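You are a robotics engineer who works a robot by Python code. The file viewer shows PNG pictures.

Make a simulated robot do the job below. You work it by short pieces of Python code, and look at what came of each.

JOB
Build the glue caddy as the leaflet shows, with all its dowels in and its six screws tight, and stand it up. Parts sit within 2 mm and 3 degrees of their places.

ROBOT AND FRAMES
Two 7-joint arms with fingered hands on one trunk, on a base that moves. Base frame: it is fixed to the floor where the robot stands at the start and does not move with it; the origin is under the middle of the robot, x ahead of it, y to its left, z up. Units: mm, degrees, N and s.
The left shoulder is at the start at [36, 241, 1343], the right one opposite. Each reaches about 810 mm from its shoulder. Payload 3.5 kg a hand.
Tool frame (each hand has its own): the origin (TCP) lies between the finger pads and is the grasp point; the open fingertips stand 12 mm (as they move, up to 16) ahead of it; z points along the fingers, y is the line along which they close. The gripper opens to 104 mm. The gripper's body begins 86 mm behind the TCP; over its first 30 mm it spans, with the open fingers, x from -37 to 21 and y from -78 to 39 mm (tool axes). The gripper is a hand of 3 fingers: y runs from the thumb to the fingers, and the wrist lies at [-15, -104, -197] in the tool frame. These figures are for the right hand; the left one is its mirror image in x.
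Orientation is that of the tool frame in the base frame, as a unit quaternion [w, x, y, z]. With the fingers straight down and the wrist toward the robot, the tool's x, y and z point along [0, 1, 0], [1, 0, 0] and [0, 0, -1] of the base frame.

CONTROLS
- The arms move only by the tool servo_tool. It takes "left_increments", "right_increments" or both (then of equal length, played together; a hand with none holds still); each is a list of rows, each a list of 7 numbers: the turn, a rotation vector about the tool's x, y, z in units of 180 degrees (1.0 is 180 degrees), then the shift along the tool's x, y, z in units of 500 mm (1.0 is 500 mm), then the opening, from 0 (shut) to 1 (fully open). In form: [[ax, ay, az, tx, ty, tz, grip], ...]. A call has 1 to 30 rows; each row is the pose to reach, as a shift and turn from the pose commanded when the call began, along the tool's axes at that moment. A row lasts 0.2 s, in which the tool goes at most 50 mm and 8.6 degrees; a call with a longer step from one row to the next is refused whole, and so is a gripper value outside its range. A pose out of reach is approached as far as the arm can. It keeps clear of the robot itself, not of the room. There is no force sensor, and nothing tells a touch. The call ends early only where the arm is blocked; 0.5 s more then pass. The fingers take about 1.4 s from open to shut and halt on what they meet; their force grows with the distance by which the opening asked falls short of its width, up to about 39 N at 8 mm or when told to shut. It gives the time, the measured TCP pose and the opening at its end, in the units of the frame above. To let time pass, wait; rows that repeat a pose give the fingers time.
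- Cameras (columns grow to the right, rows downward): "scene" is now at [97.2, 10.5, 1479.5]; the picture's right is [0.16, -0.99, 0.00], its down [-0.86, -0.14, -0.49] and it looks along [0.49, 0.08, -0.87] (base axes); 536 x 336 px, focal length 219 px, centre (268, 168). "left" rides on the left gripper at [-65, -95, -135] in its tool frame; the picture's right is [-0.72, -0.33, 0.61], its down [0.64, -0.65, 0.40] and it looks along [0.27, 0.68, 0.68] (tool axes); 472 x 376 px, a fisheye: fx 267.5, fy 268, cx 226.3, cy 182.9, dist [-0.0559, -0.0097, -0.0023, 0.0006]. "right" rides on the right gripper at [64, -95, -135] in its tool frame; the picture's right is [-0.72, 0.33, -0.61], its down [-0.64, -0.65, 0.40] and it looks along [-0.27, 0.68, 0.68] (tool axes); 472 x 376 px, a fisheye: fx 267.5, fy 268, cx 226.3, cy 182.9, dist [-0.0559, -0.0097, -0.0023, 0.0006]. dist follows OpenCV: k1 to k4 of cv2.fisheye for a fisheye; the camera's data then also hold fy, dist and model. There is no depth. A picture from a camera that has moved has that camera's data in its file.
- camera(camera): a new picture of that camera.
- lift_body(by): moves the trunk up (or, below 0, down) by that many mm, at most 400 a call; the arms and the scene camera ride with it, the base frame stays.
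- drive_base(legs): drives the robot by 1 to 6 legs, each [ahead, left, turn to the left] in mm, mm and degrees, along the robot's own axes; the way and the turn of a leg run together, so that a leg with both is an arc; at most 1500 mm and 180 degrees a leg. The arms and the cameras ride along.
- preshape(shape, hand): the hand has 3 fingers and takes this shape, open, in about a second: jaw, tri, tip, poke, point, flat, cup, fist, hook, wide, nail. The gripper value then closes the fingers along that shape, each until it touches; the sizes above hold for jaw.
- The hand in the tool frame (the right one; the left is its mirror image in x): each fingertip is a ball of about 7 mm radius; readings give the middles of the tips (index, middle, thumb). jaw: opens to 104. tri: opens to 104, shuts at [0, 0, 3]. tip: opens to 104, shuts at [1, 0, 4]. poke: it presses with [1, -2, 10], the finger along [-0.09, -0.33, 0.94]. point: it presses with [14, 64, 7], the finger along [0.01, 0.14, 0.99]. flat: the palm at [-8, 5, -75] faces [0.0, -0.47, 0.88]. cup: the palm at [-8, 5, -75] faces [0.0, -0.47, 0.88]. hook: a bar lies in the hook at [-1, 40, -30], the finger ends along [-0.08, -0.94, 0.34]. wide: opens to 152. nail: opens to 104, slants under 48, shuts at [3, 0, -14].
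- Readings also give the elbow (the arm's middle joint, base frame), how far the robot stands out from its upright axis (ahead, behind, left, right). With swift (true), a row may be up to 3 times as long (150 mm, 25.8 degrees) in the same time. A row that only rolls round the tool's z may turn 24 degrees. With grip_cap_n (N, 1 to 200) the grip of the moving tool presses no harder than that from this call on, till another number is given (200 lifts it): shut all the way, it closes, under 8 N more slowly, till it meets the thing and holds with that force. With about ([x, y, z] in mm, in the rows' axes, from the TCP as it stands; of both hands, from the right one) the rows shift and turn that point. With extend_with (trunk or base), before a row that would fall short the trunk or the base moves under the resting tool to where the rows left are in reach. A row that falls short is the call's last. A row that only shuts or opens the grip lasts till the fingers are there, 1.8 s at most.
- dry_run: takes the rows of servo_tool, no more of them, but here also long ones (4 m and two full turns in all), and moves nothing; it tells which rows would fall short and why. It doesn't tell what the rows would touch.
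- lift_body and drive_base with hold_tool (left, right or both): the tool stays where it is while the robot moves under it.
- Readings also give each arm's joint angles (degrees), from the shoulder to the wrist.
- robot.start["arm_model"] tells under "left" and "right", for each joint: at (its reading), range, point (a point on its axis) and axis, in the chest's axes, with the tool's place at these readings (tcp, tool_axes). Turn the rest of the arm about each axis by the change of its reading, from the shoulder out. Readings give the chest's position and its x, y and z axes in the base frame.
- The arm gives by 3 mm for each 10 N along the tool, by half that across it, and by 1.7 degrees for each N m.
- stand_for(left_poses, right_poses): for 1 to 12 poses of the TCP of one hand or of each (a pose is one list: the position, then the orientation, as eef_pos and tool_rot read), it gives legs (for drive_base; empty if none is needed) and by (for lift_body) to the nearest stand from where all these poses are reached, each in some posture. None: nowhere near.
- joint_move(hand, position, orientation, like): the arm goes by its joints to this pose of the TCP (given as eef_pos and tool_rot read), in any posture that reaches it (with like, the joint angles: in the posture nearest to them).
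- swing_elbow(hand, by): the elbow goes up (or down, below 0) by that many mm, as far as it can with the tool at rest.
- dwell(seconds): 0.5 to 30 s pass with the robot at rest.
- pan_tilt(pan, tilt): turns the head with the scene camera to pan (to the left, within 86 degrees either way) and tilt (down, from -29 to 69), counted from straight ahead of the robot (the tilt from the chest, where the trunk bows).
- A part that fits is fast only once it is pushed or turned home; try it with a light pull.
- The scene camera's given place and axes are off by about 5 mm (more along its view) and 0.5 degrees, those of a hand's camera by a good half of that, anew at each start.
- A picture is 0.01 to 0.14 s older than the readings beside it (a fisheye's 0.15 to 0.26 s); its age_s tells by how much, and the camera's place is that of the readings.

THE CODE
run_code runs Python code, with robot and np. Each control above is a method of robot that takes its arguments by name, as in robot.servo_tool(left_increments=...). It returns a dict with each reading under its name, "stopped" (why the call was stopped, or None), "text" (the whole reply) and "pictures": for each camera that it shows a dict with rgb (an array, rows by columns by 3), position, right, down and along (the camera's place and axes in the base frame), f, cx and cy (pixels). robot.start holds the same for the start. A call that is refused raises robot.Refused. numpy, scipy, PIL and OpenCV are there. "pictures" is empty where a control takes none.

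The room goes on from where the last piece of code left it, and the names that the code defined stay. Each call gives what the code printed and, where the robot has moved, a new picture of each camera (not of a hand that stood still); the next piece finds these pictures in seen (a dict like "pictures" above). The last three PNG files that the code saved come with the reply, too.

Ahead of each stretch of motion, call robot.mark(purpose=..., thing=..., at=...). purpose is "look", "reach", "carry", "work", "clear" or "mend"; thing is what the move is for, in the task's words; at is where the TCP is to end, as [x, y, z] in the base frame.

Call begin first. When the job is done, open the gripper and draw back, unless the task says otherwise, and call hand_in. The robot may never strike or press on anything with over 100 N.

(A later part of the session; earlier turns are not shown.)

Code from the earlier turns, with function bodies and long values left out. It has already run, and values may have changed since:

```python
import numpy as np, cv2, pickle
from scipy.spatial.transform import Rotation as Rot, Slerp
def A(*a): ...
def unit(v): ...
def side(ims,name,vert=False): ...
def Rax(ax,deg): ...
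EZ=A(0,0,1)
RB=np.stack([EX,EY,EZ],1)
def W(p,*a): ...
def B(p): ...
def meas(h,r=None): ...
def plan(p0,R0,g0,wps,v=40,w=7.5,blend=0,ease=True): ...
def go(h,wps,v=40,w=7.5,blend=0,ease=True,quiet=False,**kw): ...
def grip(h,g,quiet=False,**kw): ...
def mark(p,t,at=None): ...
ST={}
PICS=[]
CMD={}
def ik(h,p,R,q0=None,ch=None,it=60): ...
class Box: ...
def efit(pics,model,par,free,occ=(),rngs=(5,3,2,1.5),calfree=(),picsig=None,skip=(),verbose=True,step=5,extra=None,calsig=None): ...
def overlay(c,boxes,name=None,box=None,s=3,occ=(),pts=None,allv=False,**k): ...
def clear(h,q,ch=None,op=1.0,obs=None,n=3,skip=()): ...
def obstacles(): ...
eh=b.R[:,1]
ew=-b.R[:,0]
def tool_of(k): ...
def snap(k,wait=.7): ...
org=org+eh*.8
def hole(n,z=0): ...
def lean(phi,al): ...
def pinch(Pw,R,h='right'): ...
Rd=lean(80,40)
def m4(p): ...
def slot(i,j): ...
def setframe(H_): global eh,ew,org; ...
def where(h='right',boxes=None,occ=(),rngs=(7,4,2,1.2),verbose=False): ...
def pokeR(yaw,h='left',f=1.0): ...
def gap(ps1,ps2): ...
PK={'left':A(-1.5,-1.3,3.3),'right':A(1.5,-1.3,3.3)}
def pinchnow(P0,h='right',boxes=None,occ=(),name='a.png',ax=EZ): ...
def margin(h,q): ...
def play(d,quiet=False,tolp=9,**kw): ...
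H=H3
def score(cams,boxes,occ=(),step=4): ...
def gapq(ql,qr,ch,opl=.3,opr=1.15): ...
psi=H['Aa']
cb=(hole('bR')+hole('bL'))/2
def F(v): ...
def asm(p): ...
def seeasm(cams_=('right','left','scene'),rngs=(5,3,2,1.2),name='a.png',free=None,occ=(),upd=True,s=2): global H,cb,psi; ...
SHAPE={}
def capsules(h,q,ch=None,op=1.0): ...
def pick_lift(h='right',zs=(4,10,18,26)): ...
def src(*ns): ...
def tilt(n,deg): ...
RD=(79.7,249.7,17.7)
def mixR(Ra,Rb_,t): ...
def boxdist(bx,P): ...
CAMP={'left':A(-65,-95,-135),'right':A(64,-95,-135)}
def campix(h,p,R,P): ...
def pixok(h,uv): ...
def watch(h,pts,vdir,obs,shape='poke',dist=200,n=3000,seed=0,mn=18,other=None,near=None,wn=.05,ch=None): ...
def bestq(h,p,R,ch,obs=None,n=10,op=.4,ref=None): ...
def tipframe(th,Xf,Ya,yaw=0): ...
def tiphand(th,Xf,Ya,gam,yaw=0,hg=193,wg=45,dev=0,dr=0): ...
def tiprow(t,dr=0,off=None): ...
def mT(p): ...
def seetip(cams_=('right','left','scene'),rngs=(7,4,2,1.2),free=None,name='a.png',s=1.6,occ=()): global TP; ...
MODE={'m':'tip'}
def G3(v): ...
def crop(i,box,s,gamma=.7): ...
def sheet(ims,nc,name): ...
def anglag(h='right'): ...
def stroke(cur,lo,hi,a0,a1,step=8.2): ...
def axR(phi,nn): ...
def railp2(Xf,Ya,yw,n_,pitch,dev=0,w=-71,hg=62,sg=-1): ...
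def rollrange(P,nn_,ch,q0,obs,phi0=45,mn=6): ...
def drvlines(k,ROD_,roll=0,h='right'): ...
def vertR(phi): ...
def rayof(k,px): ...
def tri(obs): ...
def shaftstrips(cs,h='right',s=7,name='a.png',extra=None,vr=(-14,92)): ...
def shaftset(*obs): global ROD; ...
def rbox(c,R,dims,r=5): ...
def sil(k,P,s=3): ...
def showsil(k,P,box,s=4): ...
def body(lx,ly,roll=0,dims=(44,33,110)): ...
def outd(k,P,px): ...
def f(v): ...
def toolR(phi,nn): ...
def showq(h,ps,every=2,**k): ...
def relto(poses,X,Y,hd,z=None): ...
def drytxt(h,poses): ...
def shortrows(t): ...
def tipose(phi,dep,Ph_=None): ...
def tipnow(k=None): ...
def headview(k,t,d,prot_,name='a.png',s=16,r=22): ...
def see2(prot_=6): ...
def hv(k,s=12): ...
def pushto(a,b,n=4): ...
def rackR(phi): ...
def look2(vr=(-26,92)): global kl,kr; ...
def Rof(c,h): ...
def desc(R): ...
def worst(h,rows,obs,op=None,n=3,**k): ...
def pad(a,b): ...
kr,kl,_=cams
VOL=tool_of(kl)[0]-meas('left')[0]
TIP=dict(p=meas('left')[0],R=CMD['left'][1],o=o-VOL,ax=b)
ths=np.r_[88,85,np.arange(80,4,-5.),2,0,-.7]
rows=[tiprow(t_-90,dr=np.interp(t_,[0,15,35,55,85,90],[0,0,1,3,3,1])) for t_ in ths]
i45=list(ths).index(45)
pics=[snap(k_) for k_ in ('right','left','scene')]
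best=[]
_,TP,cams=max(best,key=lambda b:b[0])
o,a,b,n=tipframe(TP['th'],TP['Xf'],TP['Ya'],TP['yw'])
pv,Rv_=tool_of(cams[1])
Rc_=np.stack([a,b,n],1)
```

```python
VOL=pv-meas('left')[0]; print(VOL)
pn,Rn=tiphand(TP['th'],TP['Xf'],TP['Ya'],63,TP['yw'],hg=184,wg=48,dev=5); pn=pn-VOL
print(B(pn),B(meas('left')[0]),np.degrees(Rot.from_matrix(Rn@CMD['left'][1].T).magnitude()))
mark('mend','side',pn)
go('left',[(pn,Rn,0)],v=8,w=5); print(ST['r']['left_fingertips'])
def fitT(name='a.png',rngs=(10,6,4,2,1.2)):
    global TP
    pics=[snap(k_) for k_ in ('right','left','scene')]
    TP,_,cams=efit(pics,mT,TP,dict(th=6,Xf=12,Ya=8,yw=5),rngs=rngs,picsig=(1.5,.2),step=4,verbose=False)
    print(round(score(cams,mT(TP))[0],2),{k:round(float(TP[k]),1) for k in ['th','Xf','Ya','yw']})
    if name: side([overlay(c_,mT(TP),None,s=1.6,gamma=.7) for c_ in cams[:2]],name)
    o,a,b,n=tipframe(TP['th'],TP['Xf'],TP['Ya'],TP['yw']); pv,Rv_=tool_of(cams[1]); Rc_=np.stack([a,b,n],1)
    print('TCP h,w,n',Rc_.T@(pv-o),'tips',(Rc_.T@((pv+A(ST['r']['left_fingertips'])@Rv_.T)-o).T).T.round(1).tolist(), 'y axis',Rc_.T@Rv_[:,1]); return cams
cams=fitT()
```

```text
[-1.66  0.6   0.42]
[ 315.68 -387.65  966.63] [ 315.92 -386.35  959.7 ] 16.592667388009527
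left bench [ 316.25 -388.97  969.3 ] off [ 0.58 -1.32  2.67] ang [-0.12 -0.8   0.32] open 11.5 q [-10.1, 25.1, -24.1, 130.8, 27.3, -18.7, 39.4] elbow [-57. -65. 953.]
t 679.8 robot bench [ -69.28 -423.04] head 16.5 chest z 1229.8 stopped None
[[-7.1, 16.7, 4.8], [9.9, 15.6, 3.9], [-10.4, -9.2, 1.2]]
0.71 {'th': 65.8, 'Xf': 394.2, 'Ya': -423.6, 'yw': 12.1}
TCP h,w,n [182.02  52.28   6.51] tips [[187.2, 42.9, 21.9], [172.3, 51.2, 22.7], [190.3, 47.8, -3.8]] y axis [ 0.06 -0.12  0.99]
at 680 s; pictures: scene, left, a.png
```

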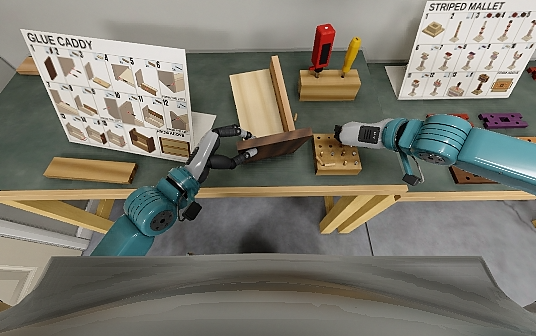

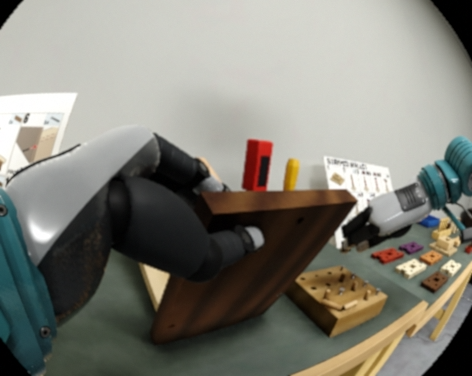

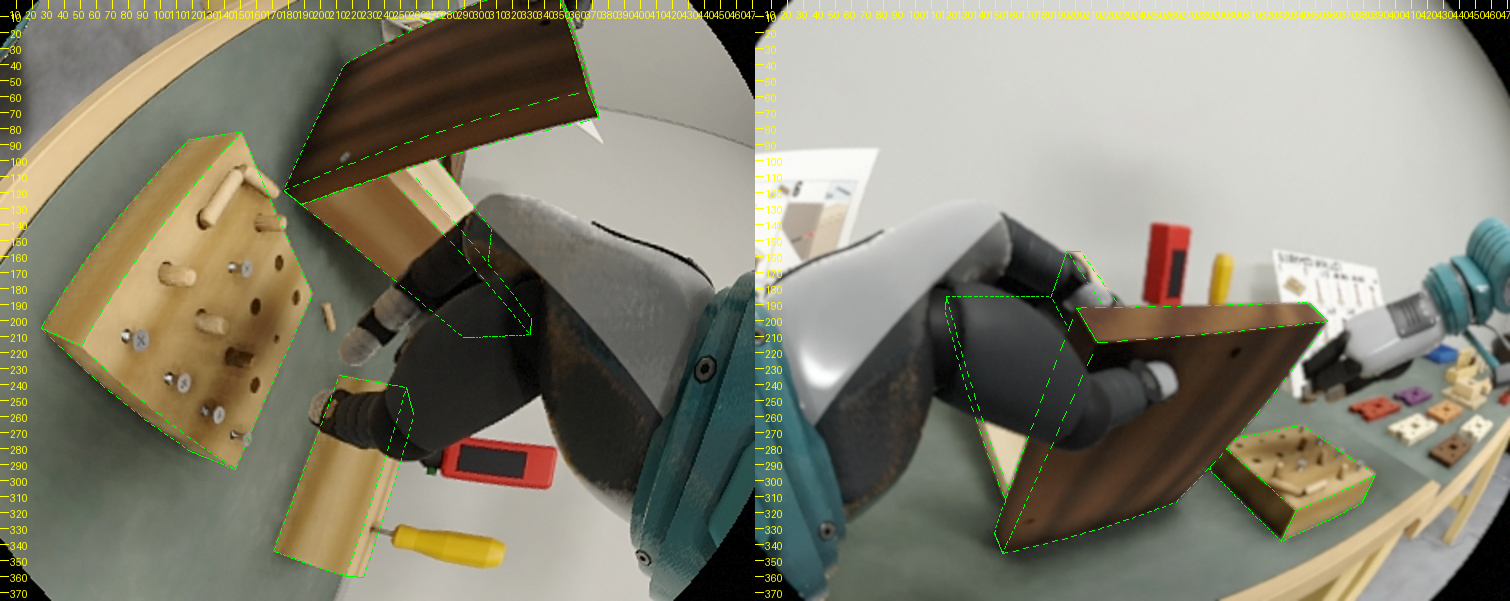

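```python
VOL=tool_of(cams[1])[0]-meas('left')[0]
def tp(th,Xf,yw,dr=0,Ya=-423.6):
    p,R=tiphand(th,Xf,Ya,63,yw,hg=183,wg=50,dev=5,dr=dr); return (p-VOL,R,0)
sched=[(63,394,11.5,3),(58,394,11,3),(53,395,10.5,3),(48,398,10,3),(43,403,9.5,2),(38,409,9,1),(33,416,8.5,0),(28,423,8,0),(23,429,7.5,0),(18,433,7,0),(13,435,7,0),(8,435,7,0),(4,435,7,0),(1,435,7,0),(-.7,435,7,0)]
rows=[tp(*s_) for s_ in sched]
print(worst('left',rows,[o_ for o_ in obstacles() if o_.name!='red'],op=.15),shortrows(drytxt('left',rows)))
play({'left':rows[:6]}); TP.update(th=38,Xf=409,yw=10); cams=fitT()
```

```text
(np.float64(0.0), 12, [(44, 'thumb', 'table'), (55, 'fing', 'table'), (55, 'palm', 'table')]) ok
left bench [ 257.98 -398.69  930.6 ] off [-5.76 -3.27  9.84] ang [-0.87 -1.64 -0.07] open 11.5 q [-16.2, 30.1, -34.7, 117.9, 14.9, 20.0, 28.2] elbow [-85. -42. 970.]
t 681.5 robot bench [ -69.37 -423.01] head 16.5 chest z 1230.2 stopped None
LAG left [-5.76 -3.27  9.84] t: 681.5
0.7 {'th': 45.2, 'Xf': 387.5, 'Ya': -425.4, 'yw': 10.6}
TCP h,w,n [178.48  52.28   5.95] tips [[182.4, 43.7, 20.9], [167.8, 52.0, 22.7], [188.3, 46.5, -4.0]] y axis [ 0.11 -0.08  0.99]
at 681 s; pictures: scene, left, a.png
```

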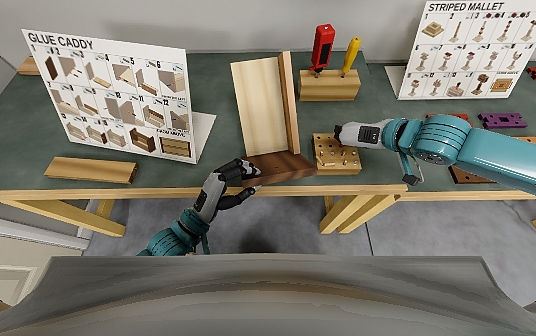

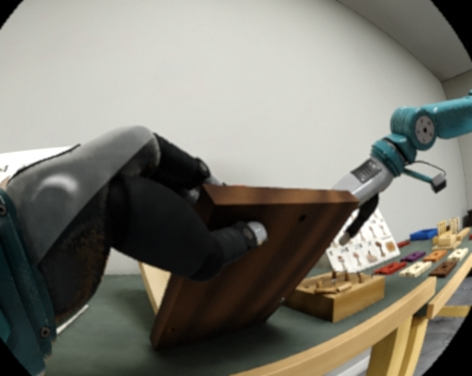

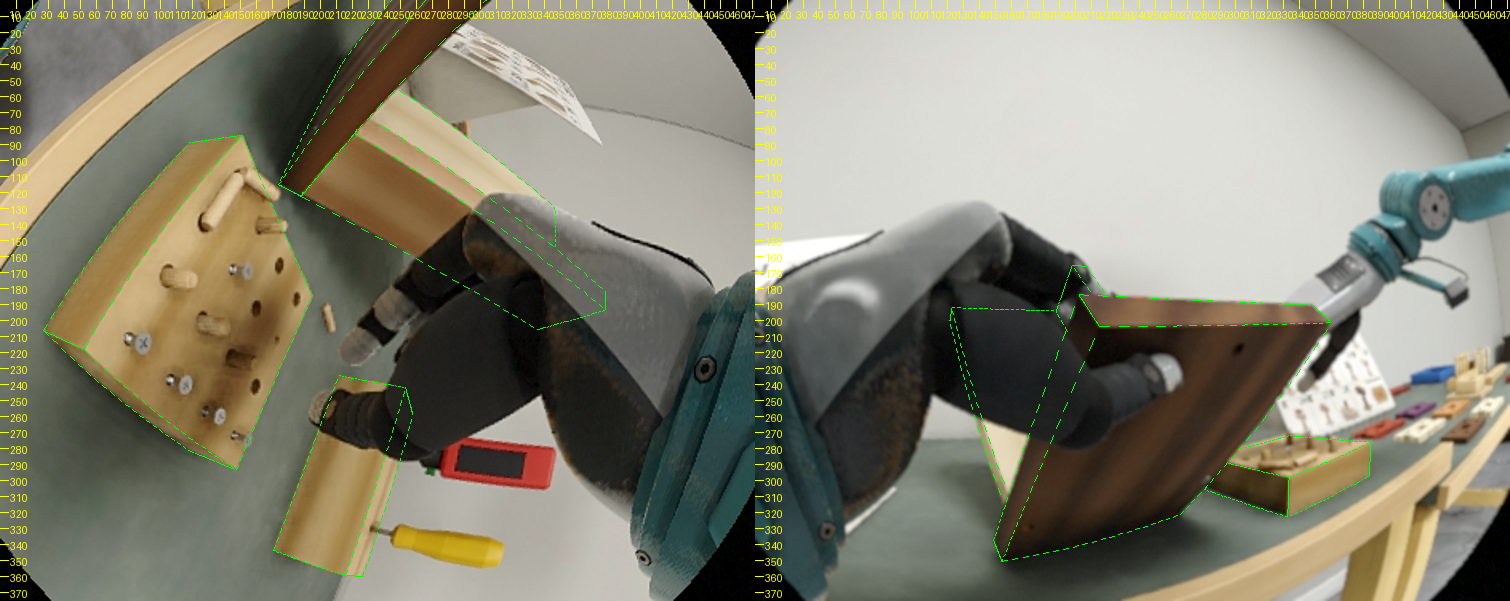

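```python
VOL=tool_of(cams[1])[0]-meas('left')[0]; print(VOL)
def tp(th,dr=0,hg=181):
    p,R=tiphand(th,TP['Xf'],TP['Ya'],63,TP['yw'],hg=hg,wg=51,dev=5,dr=dr); return (p-VOL,R,0)
sched=[(42,4),(38,3),(33,2),(28,1),(23,0),(18,0),(13,0),(9,0),(5,0)]
rows=[tp(*s_) for s_ in sched]; tail=[tp(2),tp(0),tp(-.7)]
print(worst('left',rows+tail,[o_ for o_ in obstacles() if o_.name!='red'],op=.15),shortrows(drytxt('left',rows+tail)))
mark('carry','side',tail[-1][0])
play({'left':rows}); TP.update(th=5); cams=fitT()
```

```text
[-0.28  2.37  0.57]
(np.float64(0.1), 23, [(93, 'thumb', 'table'), (99, 'fing', 'table'), (108, 'palm', 'table')]) ok
left bench [ 199.24 -408.58  825.2 ] off [-0.15 -0.32  0.35] ang [-0.01 -0.92  0.11] open 11.0 q [-10.2, 18.3, -40.9, 75.2, -3.4, 69.6, 10.2] elbow [ -70. -105.  940.]
t 683.6 robot bench [ -69.28 -423.04] head 16.5 chest z 1230.7 stopped None
0.65 {'th': 6.2, 'Xf': 386.6, 'Ya': -424.1, 'yw': 10.7}
TCP h,w,n [184.34  52.62   5.22] tips [[186.2, 45.2, 20.6], [170.3, 52.4, 21.3], [191.5, 47.0, -5.6]] y axis [-0.01 -0.07  1.  ]
at 684 s; pictures: scene, left, a.png
```

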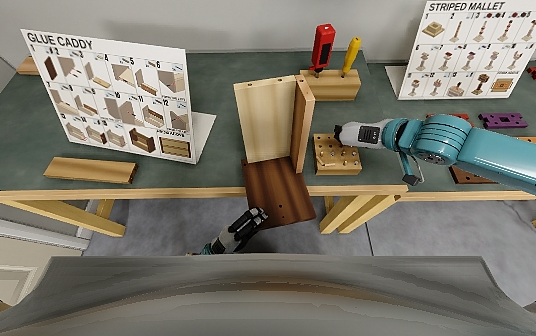

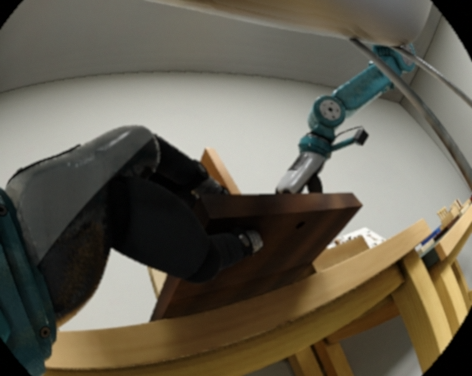

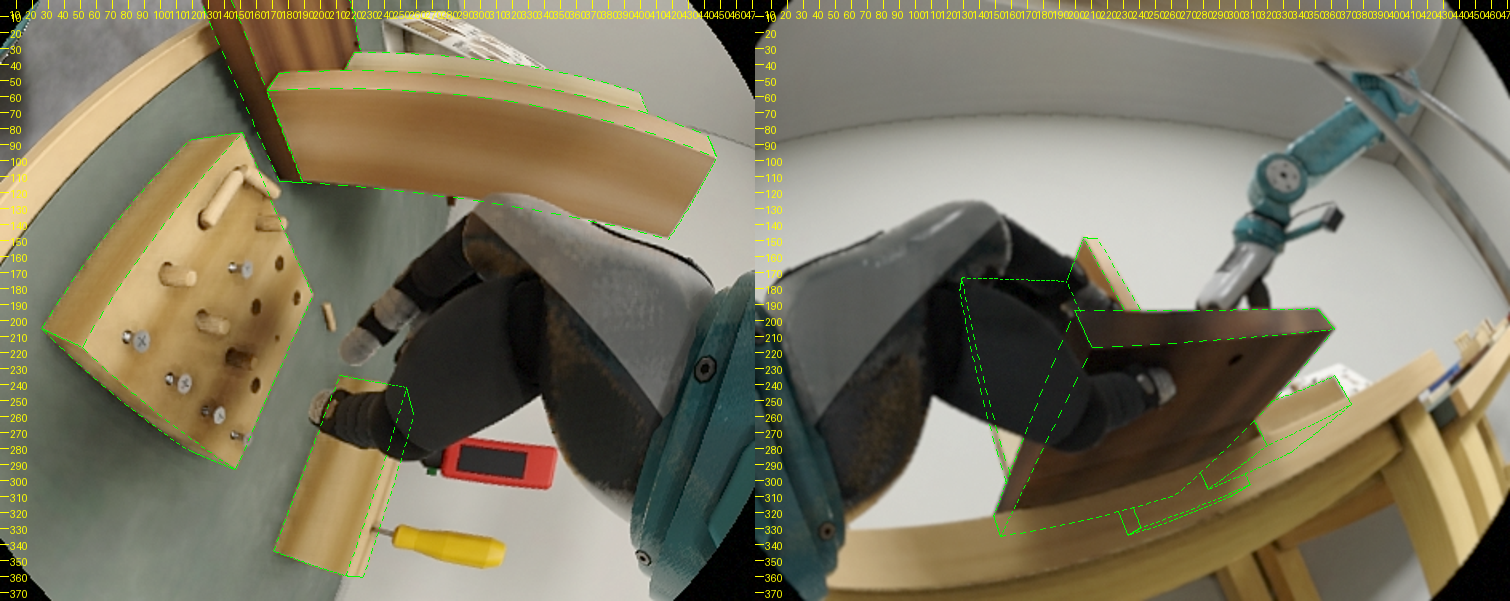

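```python
p1,R1,_=tp(0,hg=181); p1=p1-EZ*1
rows=[tp(2.5),(p1,R1,0)]+[(p1+(W(37,5,0)-W(0,0,0))*f_,Rax(EZ,-3.5*f_)@R1,0) for f_ in (.1,.3,.55,.8,1.)]
mark('carry','side',rows[-1][0])
play({'left':rows}); TP.update(th=0,Xf=TP['Xf']+33,yw=7.5,Ya=-433); cams=fitT()
```

```text
left bench [ 231.02 -403.45  810.  ] off [-3.03 -0.79  2.01] ang [ 0.06 -0.71 -0.14] open 11.3 q [-0.4, 16.4, -42.1, 62.4, -5.7, 77.4, 13.0] elbow [ -18. -114.  931.]
t 685.6 robot bench [ -69.28 -423.04] head 16.5 chest z 1230.7 stopped None
0.67 {'th': 0.5, 'Xf': 418.5, 'Ya': -428.3, 'yw': 7.4}
TCP h,w,n [182.36  49.6    6.99] tips [[184.2, 42.0, 22.4], [170.2, 50.0, 23.4], [190.6, 43.9, -4.6]] y axis [-0.01 -0.08  1.  ]
at 686 s; pictures: scene, left, a.png
```

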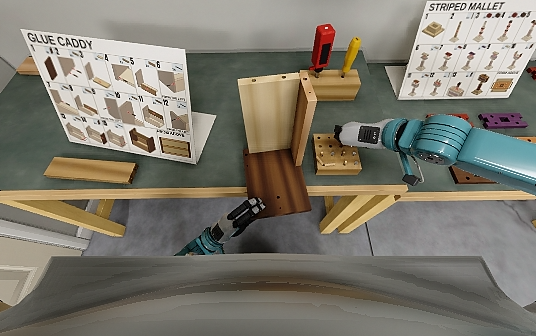

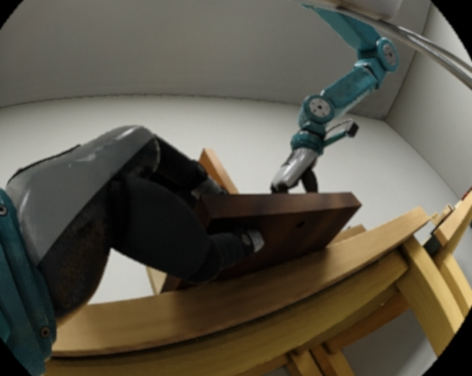

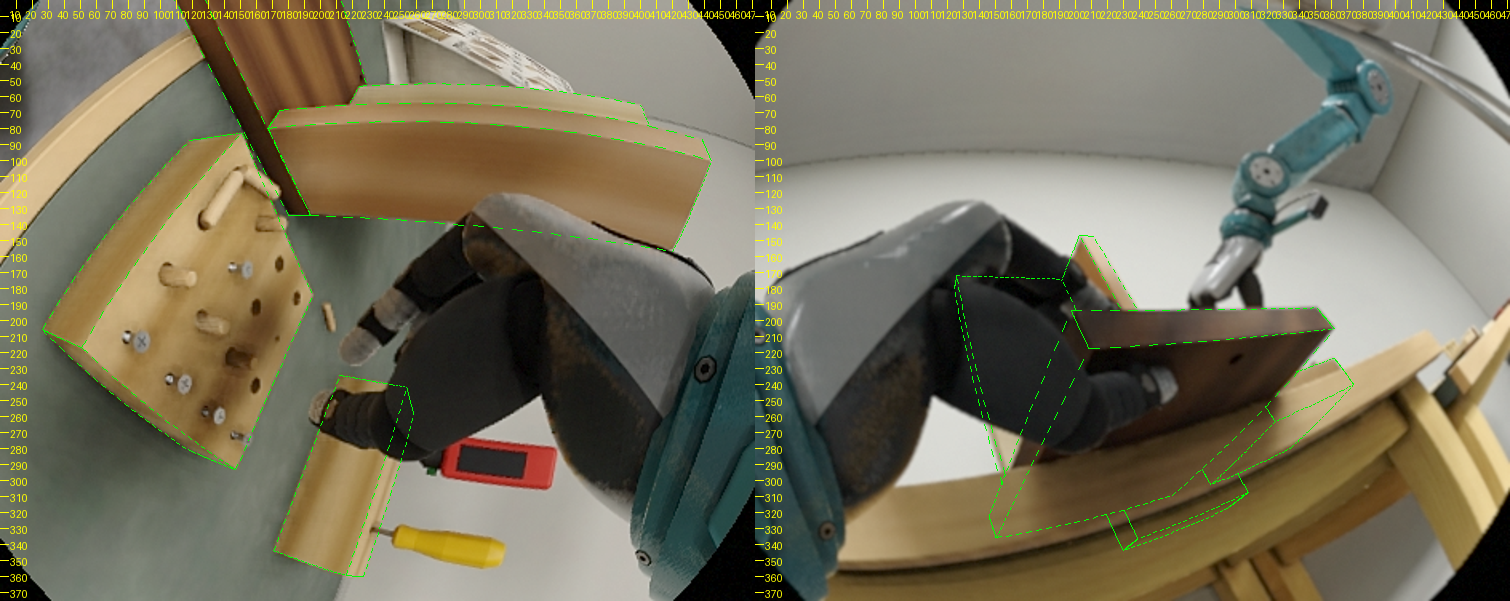

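```python
def toflat():
    global psi,cb
    o,a,b,n=tipframe(0,TP['Xf'],TP['Ya'],TP['yw']); c=B(o+a*105); H.update(AX=c[0],AY=c[1],Aa=TP['yw'],gap=0); MODE['m']='flat'; setframe(H); psi=H['Aa']; cb=(hole('bR')+hole('bL'))/2
toflat(); print(B(hole('rL')),B(hole('rR')))
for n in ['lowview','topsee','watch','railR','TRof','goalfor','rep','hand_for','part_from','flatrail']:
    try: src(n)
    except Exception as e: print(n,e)
print(RD)
```

```text
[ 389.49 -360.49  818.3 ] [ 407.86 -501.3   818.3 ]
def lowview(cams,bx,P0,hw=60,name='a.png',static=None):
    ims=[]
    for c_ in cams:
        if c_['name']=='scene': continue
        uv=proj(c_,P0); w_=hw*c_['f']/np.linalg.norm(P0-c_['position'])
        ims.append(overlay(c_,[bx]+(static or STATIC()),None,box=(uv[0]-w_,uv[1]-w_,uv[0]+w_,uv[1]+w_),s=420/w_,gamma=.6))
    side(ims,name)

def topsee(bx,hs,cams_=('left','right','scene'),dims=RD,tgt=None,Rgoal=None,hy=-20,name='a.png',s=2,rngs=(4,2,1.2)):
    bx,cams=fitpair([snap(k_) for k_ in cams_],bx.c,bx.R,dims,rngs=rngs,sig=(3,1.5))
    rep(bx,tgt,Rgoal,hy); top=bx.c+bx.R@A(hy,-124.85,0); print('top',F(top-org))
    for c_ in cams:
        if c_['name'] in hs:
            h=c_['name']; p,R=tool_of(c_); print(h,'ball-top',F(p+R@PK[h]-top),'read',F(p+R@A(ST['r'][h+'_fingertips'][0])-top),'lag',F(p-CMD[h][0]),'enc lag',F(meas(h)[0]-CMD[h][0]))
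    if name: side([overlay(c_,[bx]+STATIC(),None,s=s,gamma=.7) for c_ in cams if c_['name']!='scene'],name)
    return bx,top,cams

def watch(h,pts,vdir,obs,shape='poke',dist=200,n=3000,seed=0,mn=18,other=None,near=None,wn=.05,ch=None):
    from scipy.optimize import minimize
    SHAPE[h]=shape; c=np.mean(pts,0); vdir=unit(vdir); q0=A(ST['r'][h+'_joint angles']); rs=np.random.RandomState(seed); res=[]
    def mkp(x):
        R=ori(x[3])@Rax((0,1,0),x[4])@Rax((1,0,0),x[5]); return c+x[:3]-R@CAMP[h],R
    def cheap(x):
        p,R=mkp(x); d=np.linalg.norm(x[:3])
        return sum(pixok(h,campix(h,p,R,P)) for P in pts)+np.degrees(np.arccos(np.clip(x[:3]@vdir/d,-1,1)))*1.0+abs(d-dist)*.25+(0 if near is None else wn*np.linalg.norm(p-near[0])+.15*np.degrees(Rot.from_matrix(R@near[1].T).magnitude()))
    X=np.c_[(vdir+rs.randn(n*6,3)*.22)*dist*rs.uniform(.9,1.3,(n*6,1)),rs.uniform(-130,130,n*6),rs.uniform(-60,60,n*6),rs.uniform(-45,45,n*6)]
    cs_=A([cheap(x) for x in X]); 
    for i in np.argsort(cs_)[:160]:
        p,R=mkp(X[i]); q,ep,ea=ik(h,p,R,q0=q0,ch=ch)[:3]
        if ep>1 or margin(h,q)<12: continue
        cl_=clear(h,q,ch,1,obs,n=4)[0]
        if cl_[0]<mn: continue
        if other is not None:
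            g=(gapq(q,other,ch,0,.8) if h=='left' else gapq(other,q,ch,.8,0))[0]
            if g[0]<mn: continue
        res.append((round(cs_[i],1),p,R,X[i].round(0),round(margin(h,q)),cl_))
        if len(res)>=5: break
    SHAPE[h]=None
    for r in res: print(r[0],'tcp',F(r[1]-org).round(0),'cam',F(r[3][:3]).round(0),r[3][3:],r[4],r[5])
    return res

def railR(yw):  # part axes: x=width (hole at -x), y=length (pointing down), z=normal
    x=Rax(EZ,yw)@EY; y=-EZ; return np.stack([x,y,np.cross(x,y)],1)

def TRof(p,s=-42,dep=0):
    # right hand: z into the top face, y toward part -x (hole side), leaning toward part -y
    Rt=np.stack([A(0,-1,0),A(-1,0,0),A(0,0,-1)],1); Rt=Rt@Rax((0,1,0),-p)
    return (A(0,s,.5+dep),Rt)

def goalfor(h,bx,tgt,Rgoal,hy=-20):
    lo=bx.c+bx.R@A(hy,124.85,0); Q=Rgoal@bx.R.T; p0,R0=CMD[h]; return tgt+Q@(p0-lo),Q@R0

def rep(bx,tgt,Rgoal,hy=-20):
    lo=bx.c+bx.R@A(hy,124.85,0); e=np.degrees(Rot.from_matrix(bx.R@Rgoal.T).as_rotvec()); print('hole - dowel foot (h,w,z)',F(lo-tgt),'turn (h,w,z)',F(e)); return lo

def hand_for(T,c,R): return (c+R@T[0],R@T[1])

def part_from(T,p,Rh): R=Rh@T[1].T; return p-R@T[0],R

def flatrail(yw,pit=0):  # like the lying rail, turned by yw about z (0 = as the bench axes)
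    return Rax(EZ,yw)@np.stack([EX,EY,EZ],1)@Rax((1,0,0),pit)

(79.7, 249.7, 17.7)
at 686 s; pictures: none, as the robot has not moved
```

```python
P0=hole('rL'); obsF=[o_ for o_ in obstacles() if o_.name not in('red',)]+asm(H)+[m4(H)[0]]
print([o_.name for o_ in obsF])
qR0=A(ST['r']['right_joint angles'])
for ph_ in (45,52,58):
    Ri=lean(ph_,40); pi_=pinch(P0+EZ*26,Ri); s0=bestq('right',pi_,Ri,None,[o_ for o_ in obsF if o_.name!='table'],n=6,op=.1); print(ph_,s0[0][1:], F(pi_+Ri@CAMP['right']-P0))
Ri=lean(psi+45,40); pi_=pinch(P0+EZ*26,Ri)
wR=[(pinch(slot(2,2)+EZ*60,Rd),Rd,0),(W(255,-590,905),Rd,0),(W(235,-440,885),mixR(Rd,Ri,.6),0),(W(330,-350,868),Ri,0),(pinch(P0+EZ*36,Ri),Ri,0)]
ps=plan(*CMD['right'],0,wR,blend=40); rr=showq('right',ps,every=3); print(worst('right',ps,obsF,op=.1)); qRi=rr[-1][0]
```

```text
['leaf', 'leafback', 'table', 'wallB', 'wallL', 'doorhandle', 'block', 'rack', 'yellow', 'leaf2', 'bottom', 'railR', 'side']
45 (14, array([ 26.,  -9., -61.,  89., -30., -77.,   3.]), array([ 103., -594.,  957.]), (10, 'thumb', 'bottom')) [158.47  51.19  91.03]
52 (20, array([  76.,   -3., -114.,   93.,   14.,  -79.,   53.]), array([ 266., -627., 1116.]), (9, 'thumb', 'bottom')) [163.53  31.5   91.03]
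58 (24, array([  76.,    1., -113.,   96.,   11.,  -74.,   48.]), array([ 266., -645., 1112.]), (8, 'thumb', 'bottom')) [165.93  14.23  91.03]
0 [ 385. -630.  899.] [ 45.  66. -68. 125.  33. -33. -21.] 0.0 19 [  85. -928. 1119.]
3 [ 280. -596.  904.] [ 28.  69. -65. 143.   8. -41.  -5.] 6.8 1 [  45. -935. 1109.]
6 [ 243. -504.  893.] [ 25.  39. -77. 143. -16. -76.   1.] 8.7 1 [  72. -830.  991.]
9 [ 269. -407.  879.] [ 25.  12. -77. 125. -24. -89.   2.] 0.0 19 [  89. -701.  946.]
12 [ 358. -355.  863.] [ 32.  -2. -71.  99. -21. -82.   6.] 0.0 21 [ 127. -629.  962.]
14 [ 389. -359.  857.] [ 35.  -1. -68.  95. -18. -78.   5.] 0.1 22 [ 140. -631.  969.]
(np.float64(23.6), 1, [(9, 'thumb', 'bottom'), (26, 'fing', 'bottom'), (27, 'palm', 'bottom')])
at 686 s; pictures: none, as the robot has not moved
```

```python
wR=[(pinch(slot(2,2)+EZ*50,Rd),Rd,0),(W(315,-590,880),Rd,0),(W(305,-470,868),mixR(Rd,Ri,.6),0),(W(335,-365,860),Ri,0),(pinch(P0+EZ*34,Ri),Ri,0)]
ps=plan(*CMD['right'],0,wR,blend=25); rr=showq('right',ps,every=3); print(worst('right',ps,obsF,op=.1),shortrows(drytxt('right',ps[:30]))); qRi=rr[-1][0]
capsR=capsules('right',qRi,None,.1)
def occl(cam,P,caps,boxes):
    t=np.linspace(.02,.93,40)[:,None]; L=cam+t*(P-cam); m=99
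    for n_,a_,b_,r_ in caps:
        tt=np.clip(((L-a_)@(b_-a_))/((b_-a_)@(b_-a_)+1e-9),0,1); m=min(m,np.linalg.norm(L-(a_+tt[:,None]*(b_-a_)),axis=1).min()-r_*.85)
    for b_ in boxes: m=min(m,boxdist(b_,L).min())
    return m
print([(n_,r_) for n_,a_,b_,r_ in capsR])
bx_=[o_ for o_ in obsF if o_.name in('bottom','railR','leaf')]
for el in (10,20,30,40,50,60):
    print(el,[round(occl(P0+250*A(np.cos(np.radians(el))*np.cos(np.radians(az+17.4)),np.cos(np.radians(el))*np.sin(np.radians(az+17.4)),np.sin(np.radians(el))),P0+EZ*5,capsR,bx_)) for az in range(20,170,10)])
print(list(range(20,170,10)),F(W(1,0,0)-W(0,0,0)),RB.round(2))
```

```text
0 [ 391. -630.  889.] [ 44.  64. -68. 123.  33. -31. -22.] 0.0 21 [  88. -925. 1114.]
3 [ 313. -565.  878.] [ 29.  56. -65. 136.   6. -50.  -6.] 0.1 8 [  68. -898. 1055.]
6 [ 310. -453.  867.] [ 25.  22. -70. 126. -15. -78.  -1.] 0.1 18 [  90. -753.  958.]
9 [ 357. -363.  858.] [ 30.  -1. -69. 100. -22. -81.   4.] 0.0 22 [ 118. -635.  956.]
11 [ 389. -359.  855.] [ 33.  -2. -67.  94. -19. -77.   4.] 0.1 21 [ 133. -628.  965.]
(np.float64(0.1), 8, [(9, 'thumb', 'bottom'), (26, 'fing', 'bottom'), (26, 'fing', 'railR')]) ok
[('upper', 52), ('elbow', 48), ('fore', 42), ('wrist', 47), ('palm', 42), ('cam', 24), ('fing', 22), ('thumb', 17)]
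10 [13, 16, 18, 21, 23, 24, 9, 0, 20, 27, 27, 26, 26, 25, 24]
20 [13, 15, 18, 20, 22, 23, 0, 11, 26, 26, 26, 26, 25, 24, 24]
30 [12, 15, 17, 19, 21, 2, 5, 15, 16, 20, 24, 24, 24, 22, 21]
40 [12, 14, 16, 17, 9, 2, 3, 3, 5, 9, 14, 18, 16, 10, 8]
50 [12, 13, 15, 7, 3, -3, -8, -9, -6, -2, 1, 3, -2, -10, -13]
60 [11, 13, 11, 5, -1, -7, -12, -16, -19, -17, -16, -16, -13, -24, -34]
[20, 30, 40, 50, 60, 70, 80, 90, 100, 110, 120, 130, 140, 150, 160] [-0.99 -0.13  0.  ] [[ 0.95 -0.3   0.  ]
 [ 0.3   0.95  0.  ]
 [ 0.    0.    1.  ]]
at 686 s; pictures: scene
```

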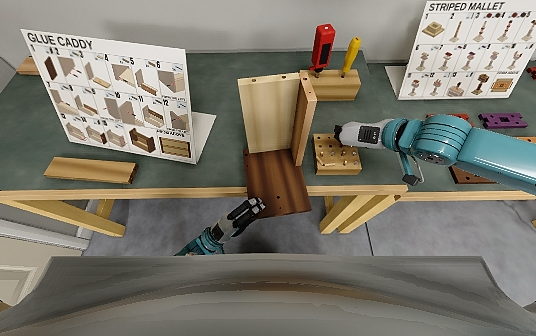

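```python
def azel(az,el): return RB@A(np.cos(np.radians(el))*np.cos(np.radians(az)),np.cos(np.radians(el))*np.sin(np.radians(az)),np.sin(np.radians(el)))
resw=watch('left',[P0,P0+EZ*15],azel(112,22),obsF+[Box('handlebar',W(350,80,809),Rax(EZ,-5.6)@RB,(60,250,18))],shape='jaw',dist=220,other=qRi,near=CMD['left'],mn=25)
for r in resw: print(B(r[1]).round(),desc(r[2]),campix('left',r[1],r[2],P0))
away=unit(hole('rL')-(org+eh*18+ew*62))
for yw in (psi-45,psi-30,psi-60):
    for sg in (1,):
        Rp_=tilt(away,5)@pokeR(yw,'left'); SHAPE['left']='poke'; s0=bestq('left',P0+EZ*25-Rp_@PK['left'],Rp_,None,[o_ for o_ in obsF if o_.name!='table'],n=6); SHAPE['left']=None
        print(round(yw),desc(Rp_),s0[0][1:])
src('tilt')
```

```text
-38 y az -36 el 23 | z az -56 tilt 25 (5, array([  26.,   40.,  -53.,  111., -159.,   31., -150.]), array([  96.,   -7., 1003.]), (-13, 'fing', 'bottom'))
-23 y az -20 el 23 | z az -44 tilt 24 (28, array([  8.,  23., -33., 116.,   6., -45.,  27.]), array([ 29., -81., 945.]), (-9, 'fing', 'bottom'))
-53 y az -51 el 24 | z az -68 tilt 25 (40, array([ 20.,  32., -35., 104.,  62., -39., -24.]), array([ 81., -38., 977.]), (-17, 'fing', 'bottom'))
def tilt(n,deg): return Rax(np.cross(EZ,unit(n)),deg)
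at 686 s; pictures: none, as the robot has not moved
```

```python
obsH=obsF+[Box('handlebar',W(350,80,809),Rax(EZ,-5.6)@RB,(60,250,18))]
def watch2(h,P,vdir,obs,other,dist=220,near=None,n=20000,mn=20,q0=None,top=6,spread=.2,ch=None,op=.45,tries=250,wn=.06):
    rs=np.random.RandomState(0); q0=A(ST['r'][h+'_joint angles']) if q0 is None else q0; cand=[]
    Rs=Rot.random(n,random_state=0).as_matrix(); D=(vdir+rs.randn(n,3)*spread); D/=np.linalg.norm(D,axis=1)[:,None]; dd=dist*rs.uniform(.85,1.35,n)
    ax=unit(A([.27 if h=='left' else -.27,.68,.68])); ang=np.degrees(np.arccos(np.clip(((Rs@ax)*-D).sum(1),-1,1)))
    for i in np.where(ang<42)[0]:
        R=Rs[i]; p=P+D[i]*dd[i]-R@CAMP[h]; c=pixok(h,campix(h,p,R,P))+np.degrees(np.arccos(np.clip(D[i]@vdir,-1,1)))+abs(dd[i]-dist)*.2
        if near is not None: c+=wn*np.linalg.norm(p-near[0])+.15*np.degrees(Rot.from_matrix(R@near[1].T).magnitude())
        cand.append((c,p,R,D[i]*dd[i]))
    out=[]
    for c,p,R,d in sorted(cand,key=lambda x:x[0])[:tries]:
        q,ep,ea=ik(h,p,R,q0,ch,it=30)
        if ep>1 or ea>1 or margin(h,q)<12: continue
        cl_=clear(h,q,ch,op,obs,n=2)[0]
        if cl_[0]<mn: continue
        g=(99,) if other is None else (gapq(q,other,ch,op,.2) if h=='left' else gapq(other,q,ch,.2,op))[0]
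        if g[0]<mn: continue
        db=B(W(0,0,0)+d); print(len(out),round(c),B(p).round(),desc(R),'cam az %.0f el %.0f d %.0f'%(np.degrees(np.arctan2(db[1],db[0])),np.degrees(np.arcsin(db[2]/np.linalg.norm(db))),np.linalg.norm(db)),campix(h,p,R,P).round(),round(margin(h,q)),cl_,g); out.append((p,R,q))
        if len(out)>=top: break
    return out
resw=watch2('left',P0+EZ*6,azel(112,22),obsH,qRi,near=CMD['left'])
```

```text
0 37 [ 299. -341.  813.] y az -166 el -56 | z az -43 tilt 70 cam az 121 el 24 d 213 [335. 292.] 23 (20, 'fing', 'table') (24, 'palm', 'cam')
1 38 [ 384. -265.  923.] y az -54 el 55 | z az -73 tilt 56 cam az 120 el 22 d 278 [334. 281.] 53 (35, 'thumb', 'leaf') (48, 'thumb', 'fing')
2 39 [ 230. -313.  904.] y az -120 el -60 | z az -80 tilt 114 cam az 114 el 21 d 248 [381.  74.] 36 (60, 'fing', 'side') (33, 'thumb', 'cam')
3 40 [ 363. -270.  947.] y az -92 el 55 | z az -82 tilt 56 cam az 113 el 23 d 294 [323. 307.] 53 (53, 'thumb', 'leaf') (43, 'fing', 'palm')
4 41 [ 304. -287.  919.] y az -152 el 7 | z az -65 tilt 64 cam az 106 el 18 d 273 [357. 285.] 43 (86, 'cam', 'table') (22, 'fing', 'palm')
5 41 [ 226. -328.  858.] y az -93 el -77 | z az -88 tilt 103 cam az 119 el 24 d 234 [381.  82.] 35 (47, 'fing', 'side') (25, 'thumb', 'cam')
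at 686 s; pictures: none, as the robot has not moved
```

```python
pw,Rw,_=resw[3]; pL,RL=CMD['left']; pm,Rm=meas('left')
wL=[(pm-RL[:,2]*62,RL,.42),(pm-RL[:,2]*85+EZ*70,mixR(RL,Rw,.3),.42),(pw,Rw,.42)]
rowsL=[(pm,RL,g_) for g_ in (.15,.3,.42)]+plan(pm,RL,.42,wL,blend=20,v=32,w=7)
print(worst('left',rowsL[5:],obsH),shortrows(drytxt('left',rowsL)),len(rowsL))
k,p,R=where('right'); VOR=p-meas('right')[0]
pa=pinch(slot(2,2)+EZ*21+Rd[:,1]*-2,Rd)-VOR
rowsR=[CMD['right']+(.15,)]*6+plan(*CMD['right'],.15,[(pa,Rd,.145)],v=10)
rowsL,rowsR=pad(rowsL,rowsR)
mark('reach','dowel',pa)
play({'left':rowsL,'right':rowsR})
cams=seeasm(name='b.png',free=dict(AX=3,AY=3,Aa=2))
k,p,R,e=pinchnow(slot(2,2)+Rd[:,1]*-2)
```

```text
(np.float64(0.1), 39, [(36, 'thumb', 'side'), (54, 'thumb', 'leaf'), (57, 'fing', 'side')]) ok 16
left bench [ 361.04 -271.49  948.4 ] off [-1.5  -1.22  1.88] ang [-0.12  0.19 -0.26] open 40.5 q [35.5, 53.1, -50.9, 86.0, -20.1, 62.0, 66.6] elbow [ 109.   45. 1064.]
right bench [ 399.53 -637.55  858.8 ] off [ 0.36  0.29 -0.02] ang [ 0.07 -0.23 -0.03] open 12.8 q [42.2, 62.4, -68.9, 116.8, 31.2, -26.6, -23.5] elbow [  89. -920. 1101.]
t 690.3 robot bench [ -69.28 -423.04] head 16.5 chest z 1230.7 stopped None
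AX=314.31(0.20) AY=-443.10(0.20) Aa=8.24(0.08)
resid [(652, 478, 0.12), (653, 324, 0.2), (654, 273, 0.15)]
pinch [-1.04  0.49 20.01] vis-cmd [ 0.33  1.23 -0.47] tips [[1.1, 13.7, 4.1], [0.5, -14.2, 2.7]] open 12.8
at 690 s; pictures: scene, right, left, b.png, a.png
```

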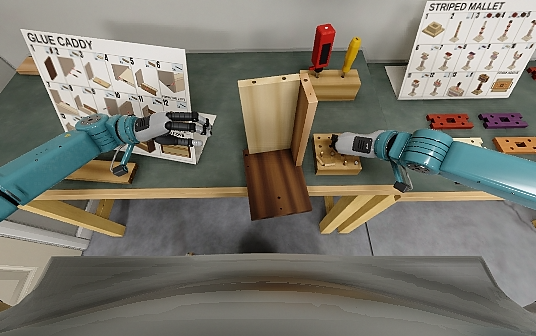

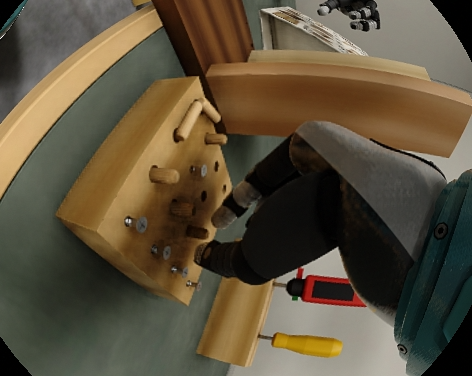

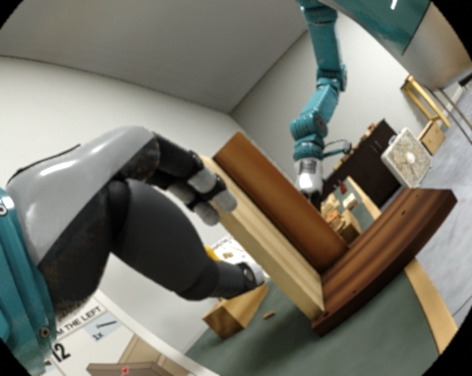

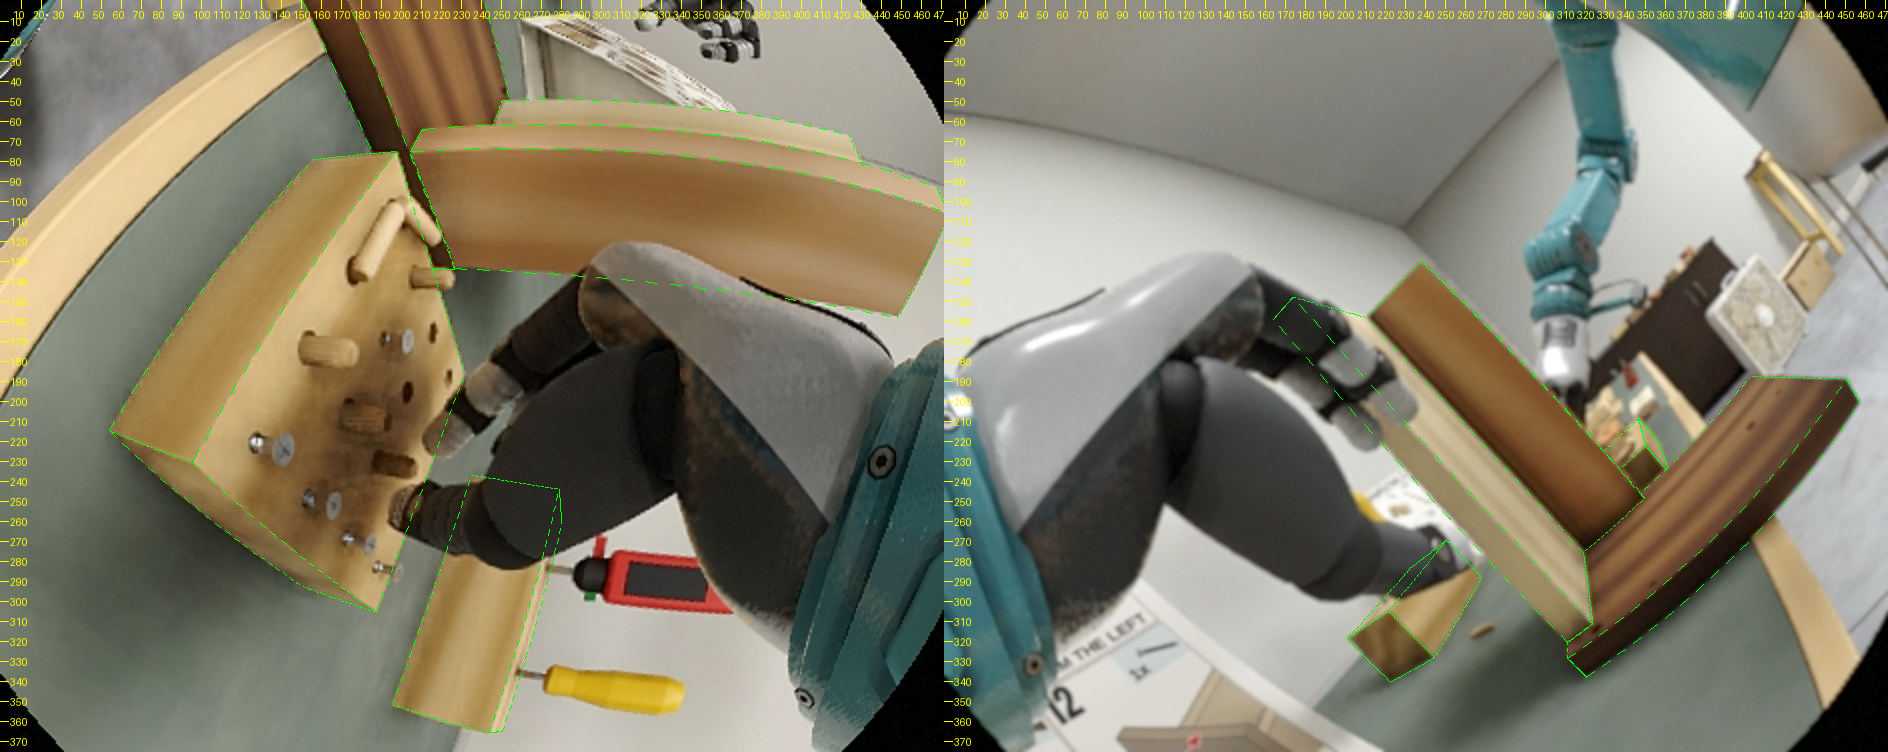

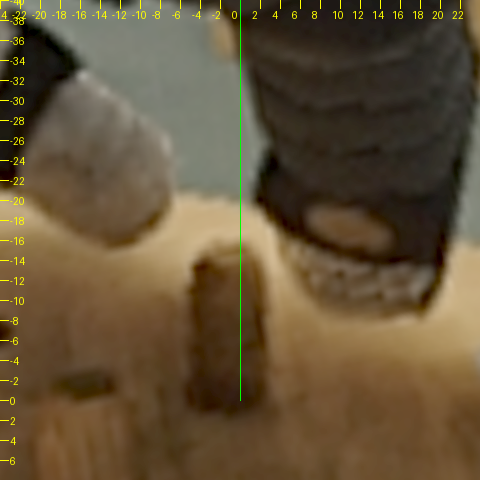

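```python
P00=slot(2,2)+Rd[:,1]*-2
p1=CMD['right'][0]-e+EZ*7
go('right',[(p1,Rd,.18)],v=4.5,quiet=True)
k,p,R,e=pinchnow(P00)
```

```text
pinch [0.33 0.29 9.02] vis-cmd [0.65 1.51 1.55] tips [[-0.2, 15.7, 4.0], [-1.3, -17.3, 3.4]] open 16.5
at 692 s; pictures: scene, right, a.png
```

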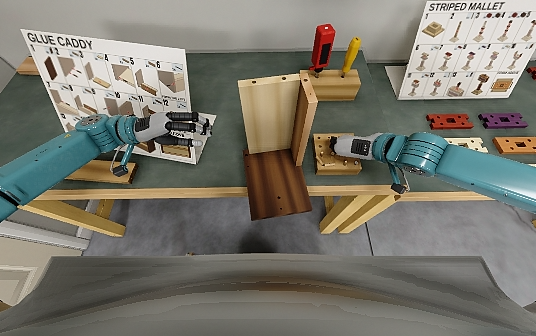

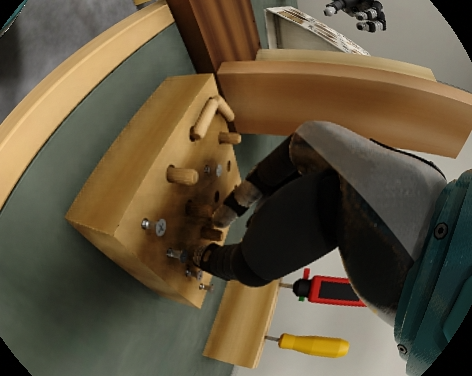

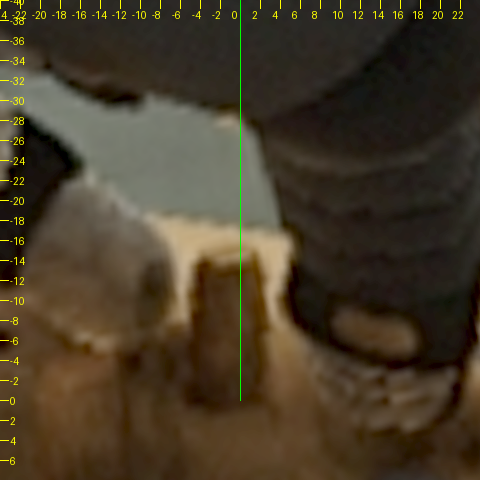

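```python
mark('carry','dowel',CMD['right'][0]+EZ*26)
k,p,R=pick_lift(); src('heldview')
```

```text
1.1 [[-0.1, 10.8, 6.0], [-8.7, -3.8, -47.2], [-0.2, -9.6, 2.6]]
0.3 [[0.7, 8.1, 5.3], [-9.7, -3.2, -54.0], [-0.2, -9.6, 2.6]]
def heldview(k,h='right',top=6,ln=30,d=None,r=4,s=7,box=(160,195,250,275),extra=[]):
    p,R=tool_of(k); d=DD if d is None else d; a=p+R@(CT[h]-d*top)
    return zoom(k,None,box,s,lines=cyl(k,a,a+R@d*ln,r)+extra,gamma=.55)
at 694 s; pictures: scene, right, a.png
```

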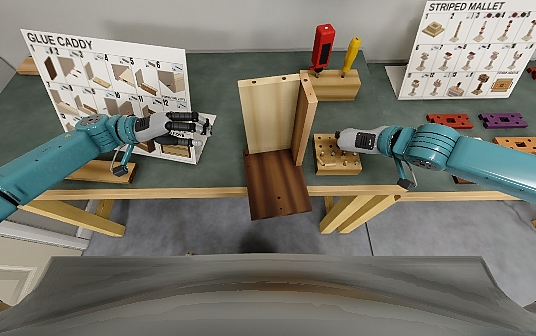

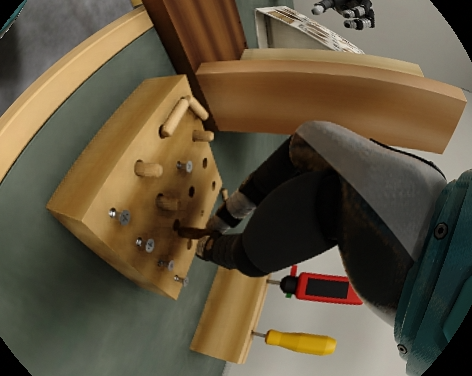

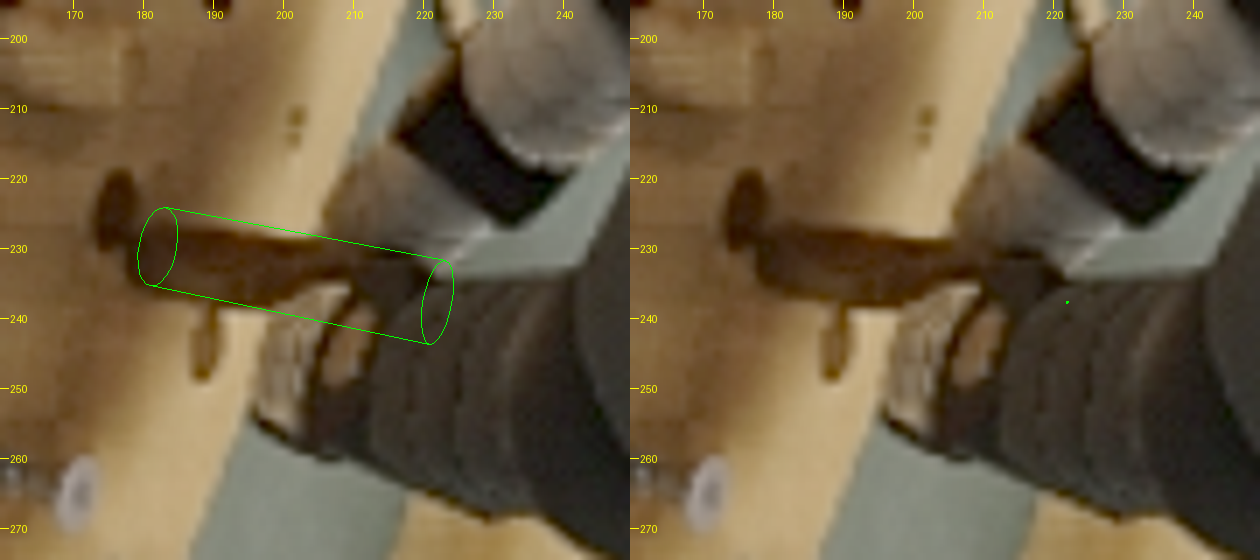

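```python
ids=[81,119,223,241,len(PICS)-1]
for i in ids: print(i,PICS[i]['right_opening'],PICS[i]['right_fingertips'])
ids[-1]=k
sheet([crop(i,(165,195,245,270),7,.55) for i in ids],3,'a.png')
```

```text
81 6.6 [[0.9, 10.2, 3.7], [-8.0, -4.1, -52.7], [-1.1, -8.7, 3.5]]
119 7.3 [[0.7, 13.4, 2.9], [-9.1, -4.2, -52.4], [0.8, -5.4, 3.3]]
223 0.0 [[0.7, 9.4, 5.1], [-8.7, -4.0, -53.8], [0.4, -8.2, 3.6]]
241 8.5 [[1.1, 9.2, 4.0], [-8.2, -2.5, -54.1], [0.4, -11.0, 3.1]]
657 0.3 [[0.7, 8.1, 5.3], [-9.7, -3.2, -54.0], [-0.2, -9.6, 2.6]]
at 694 s; pictures: a.png
```

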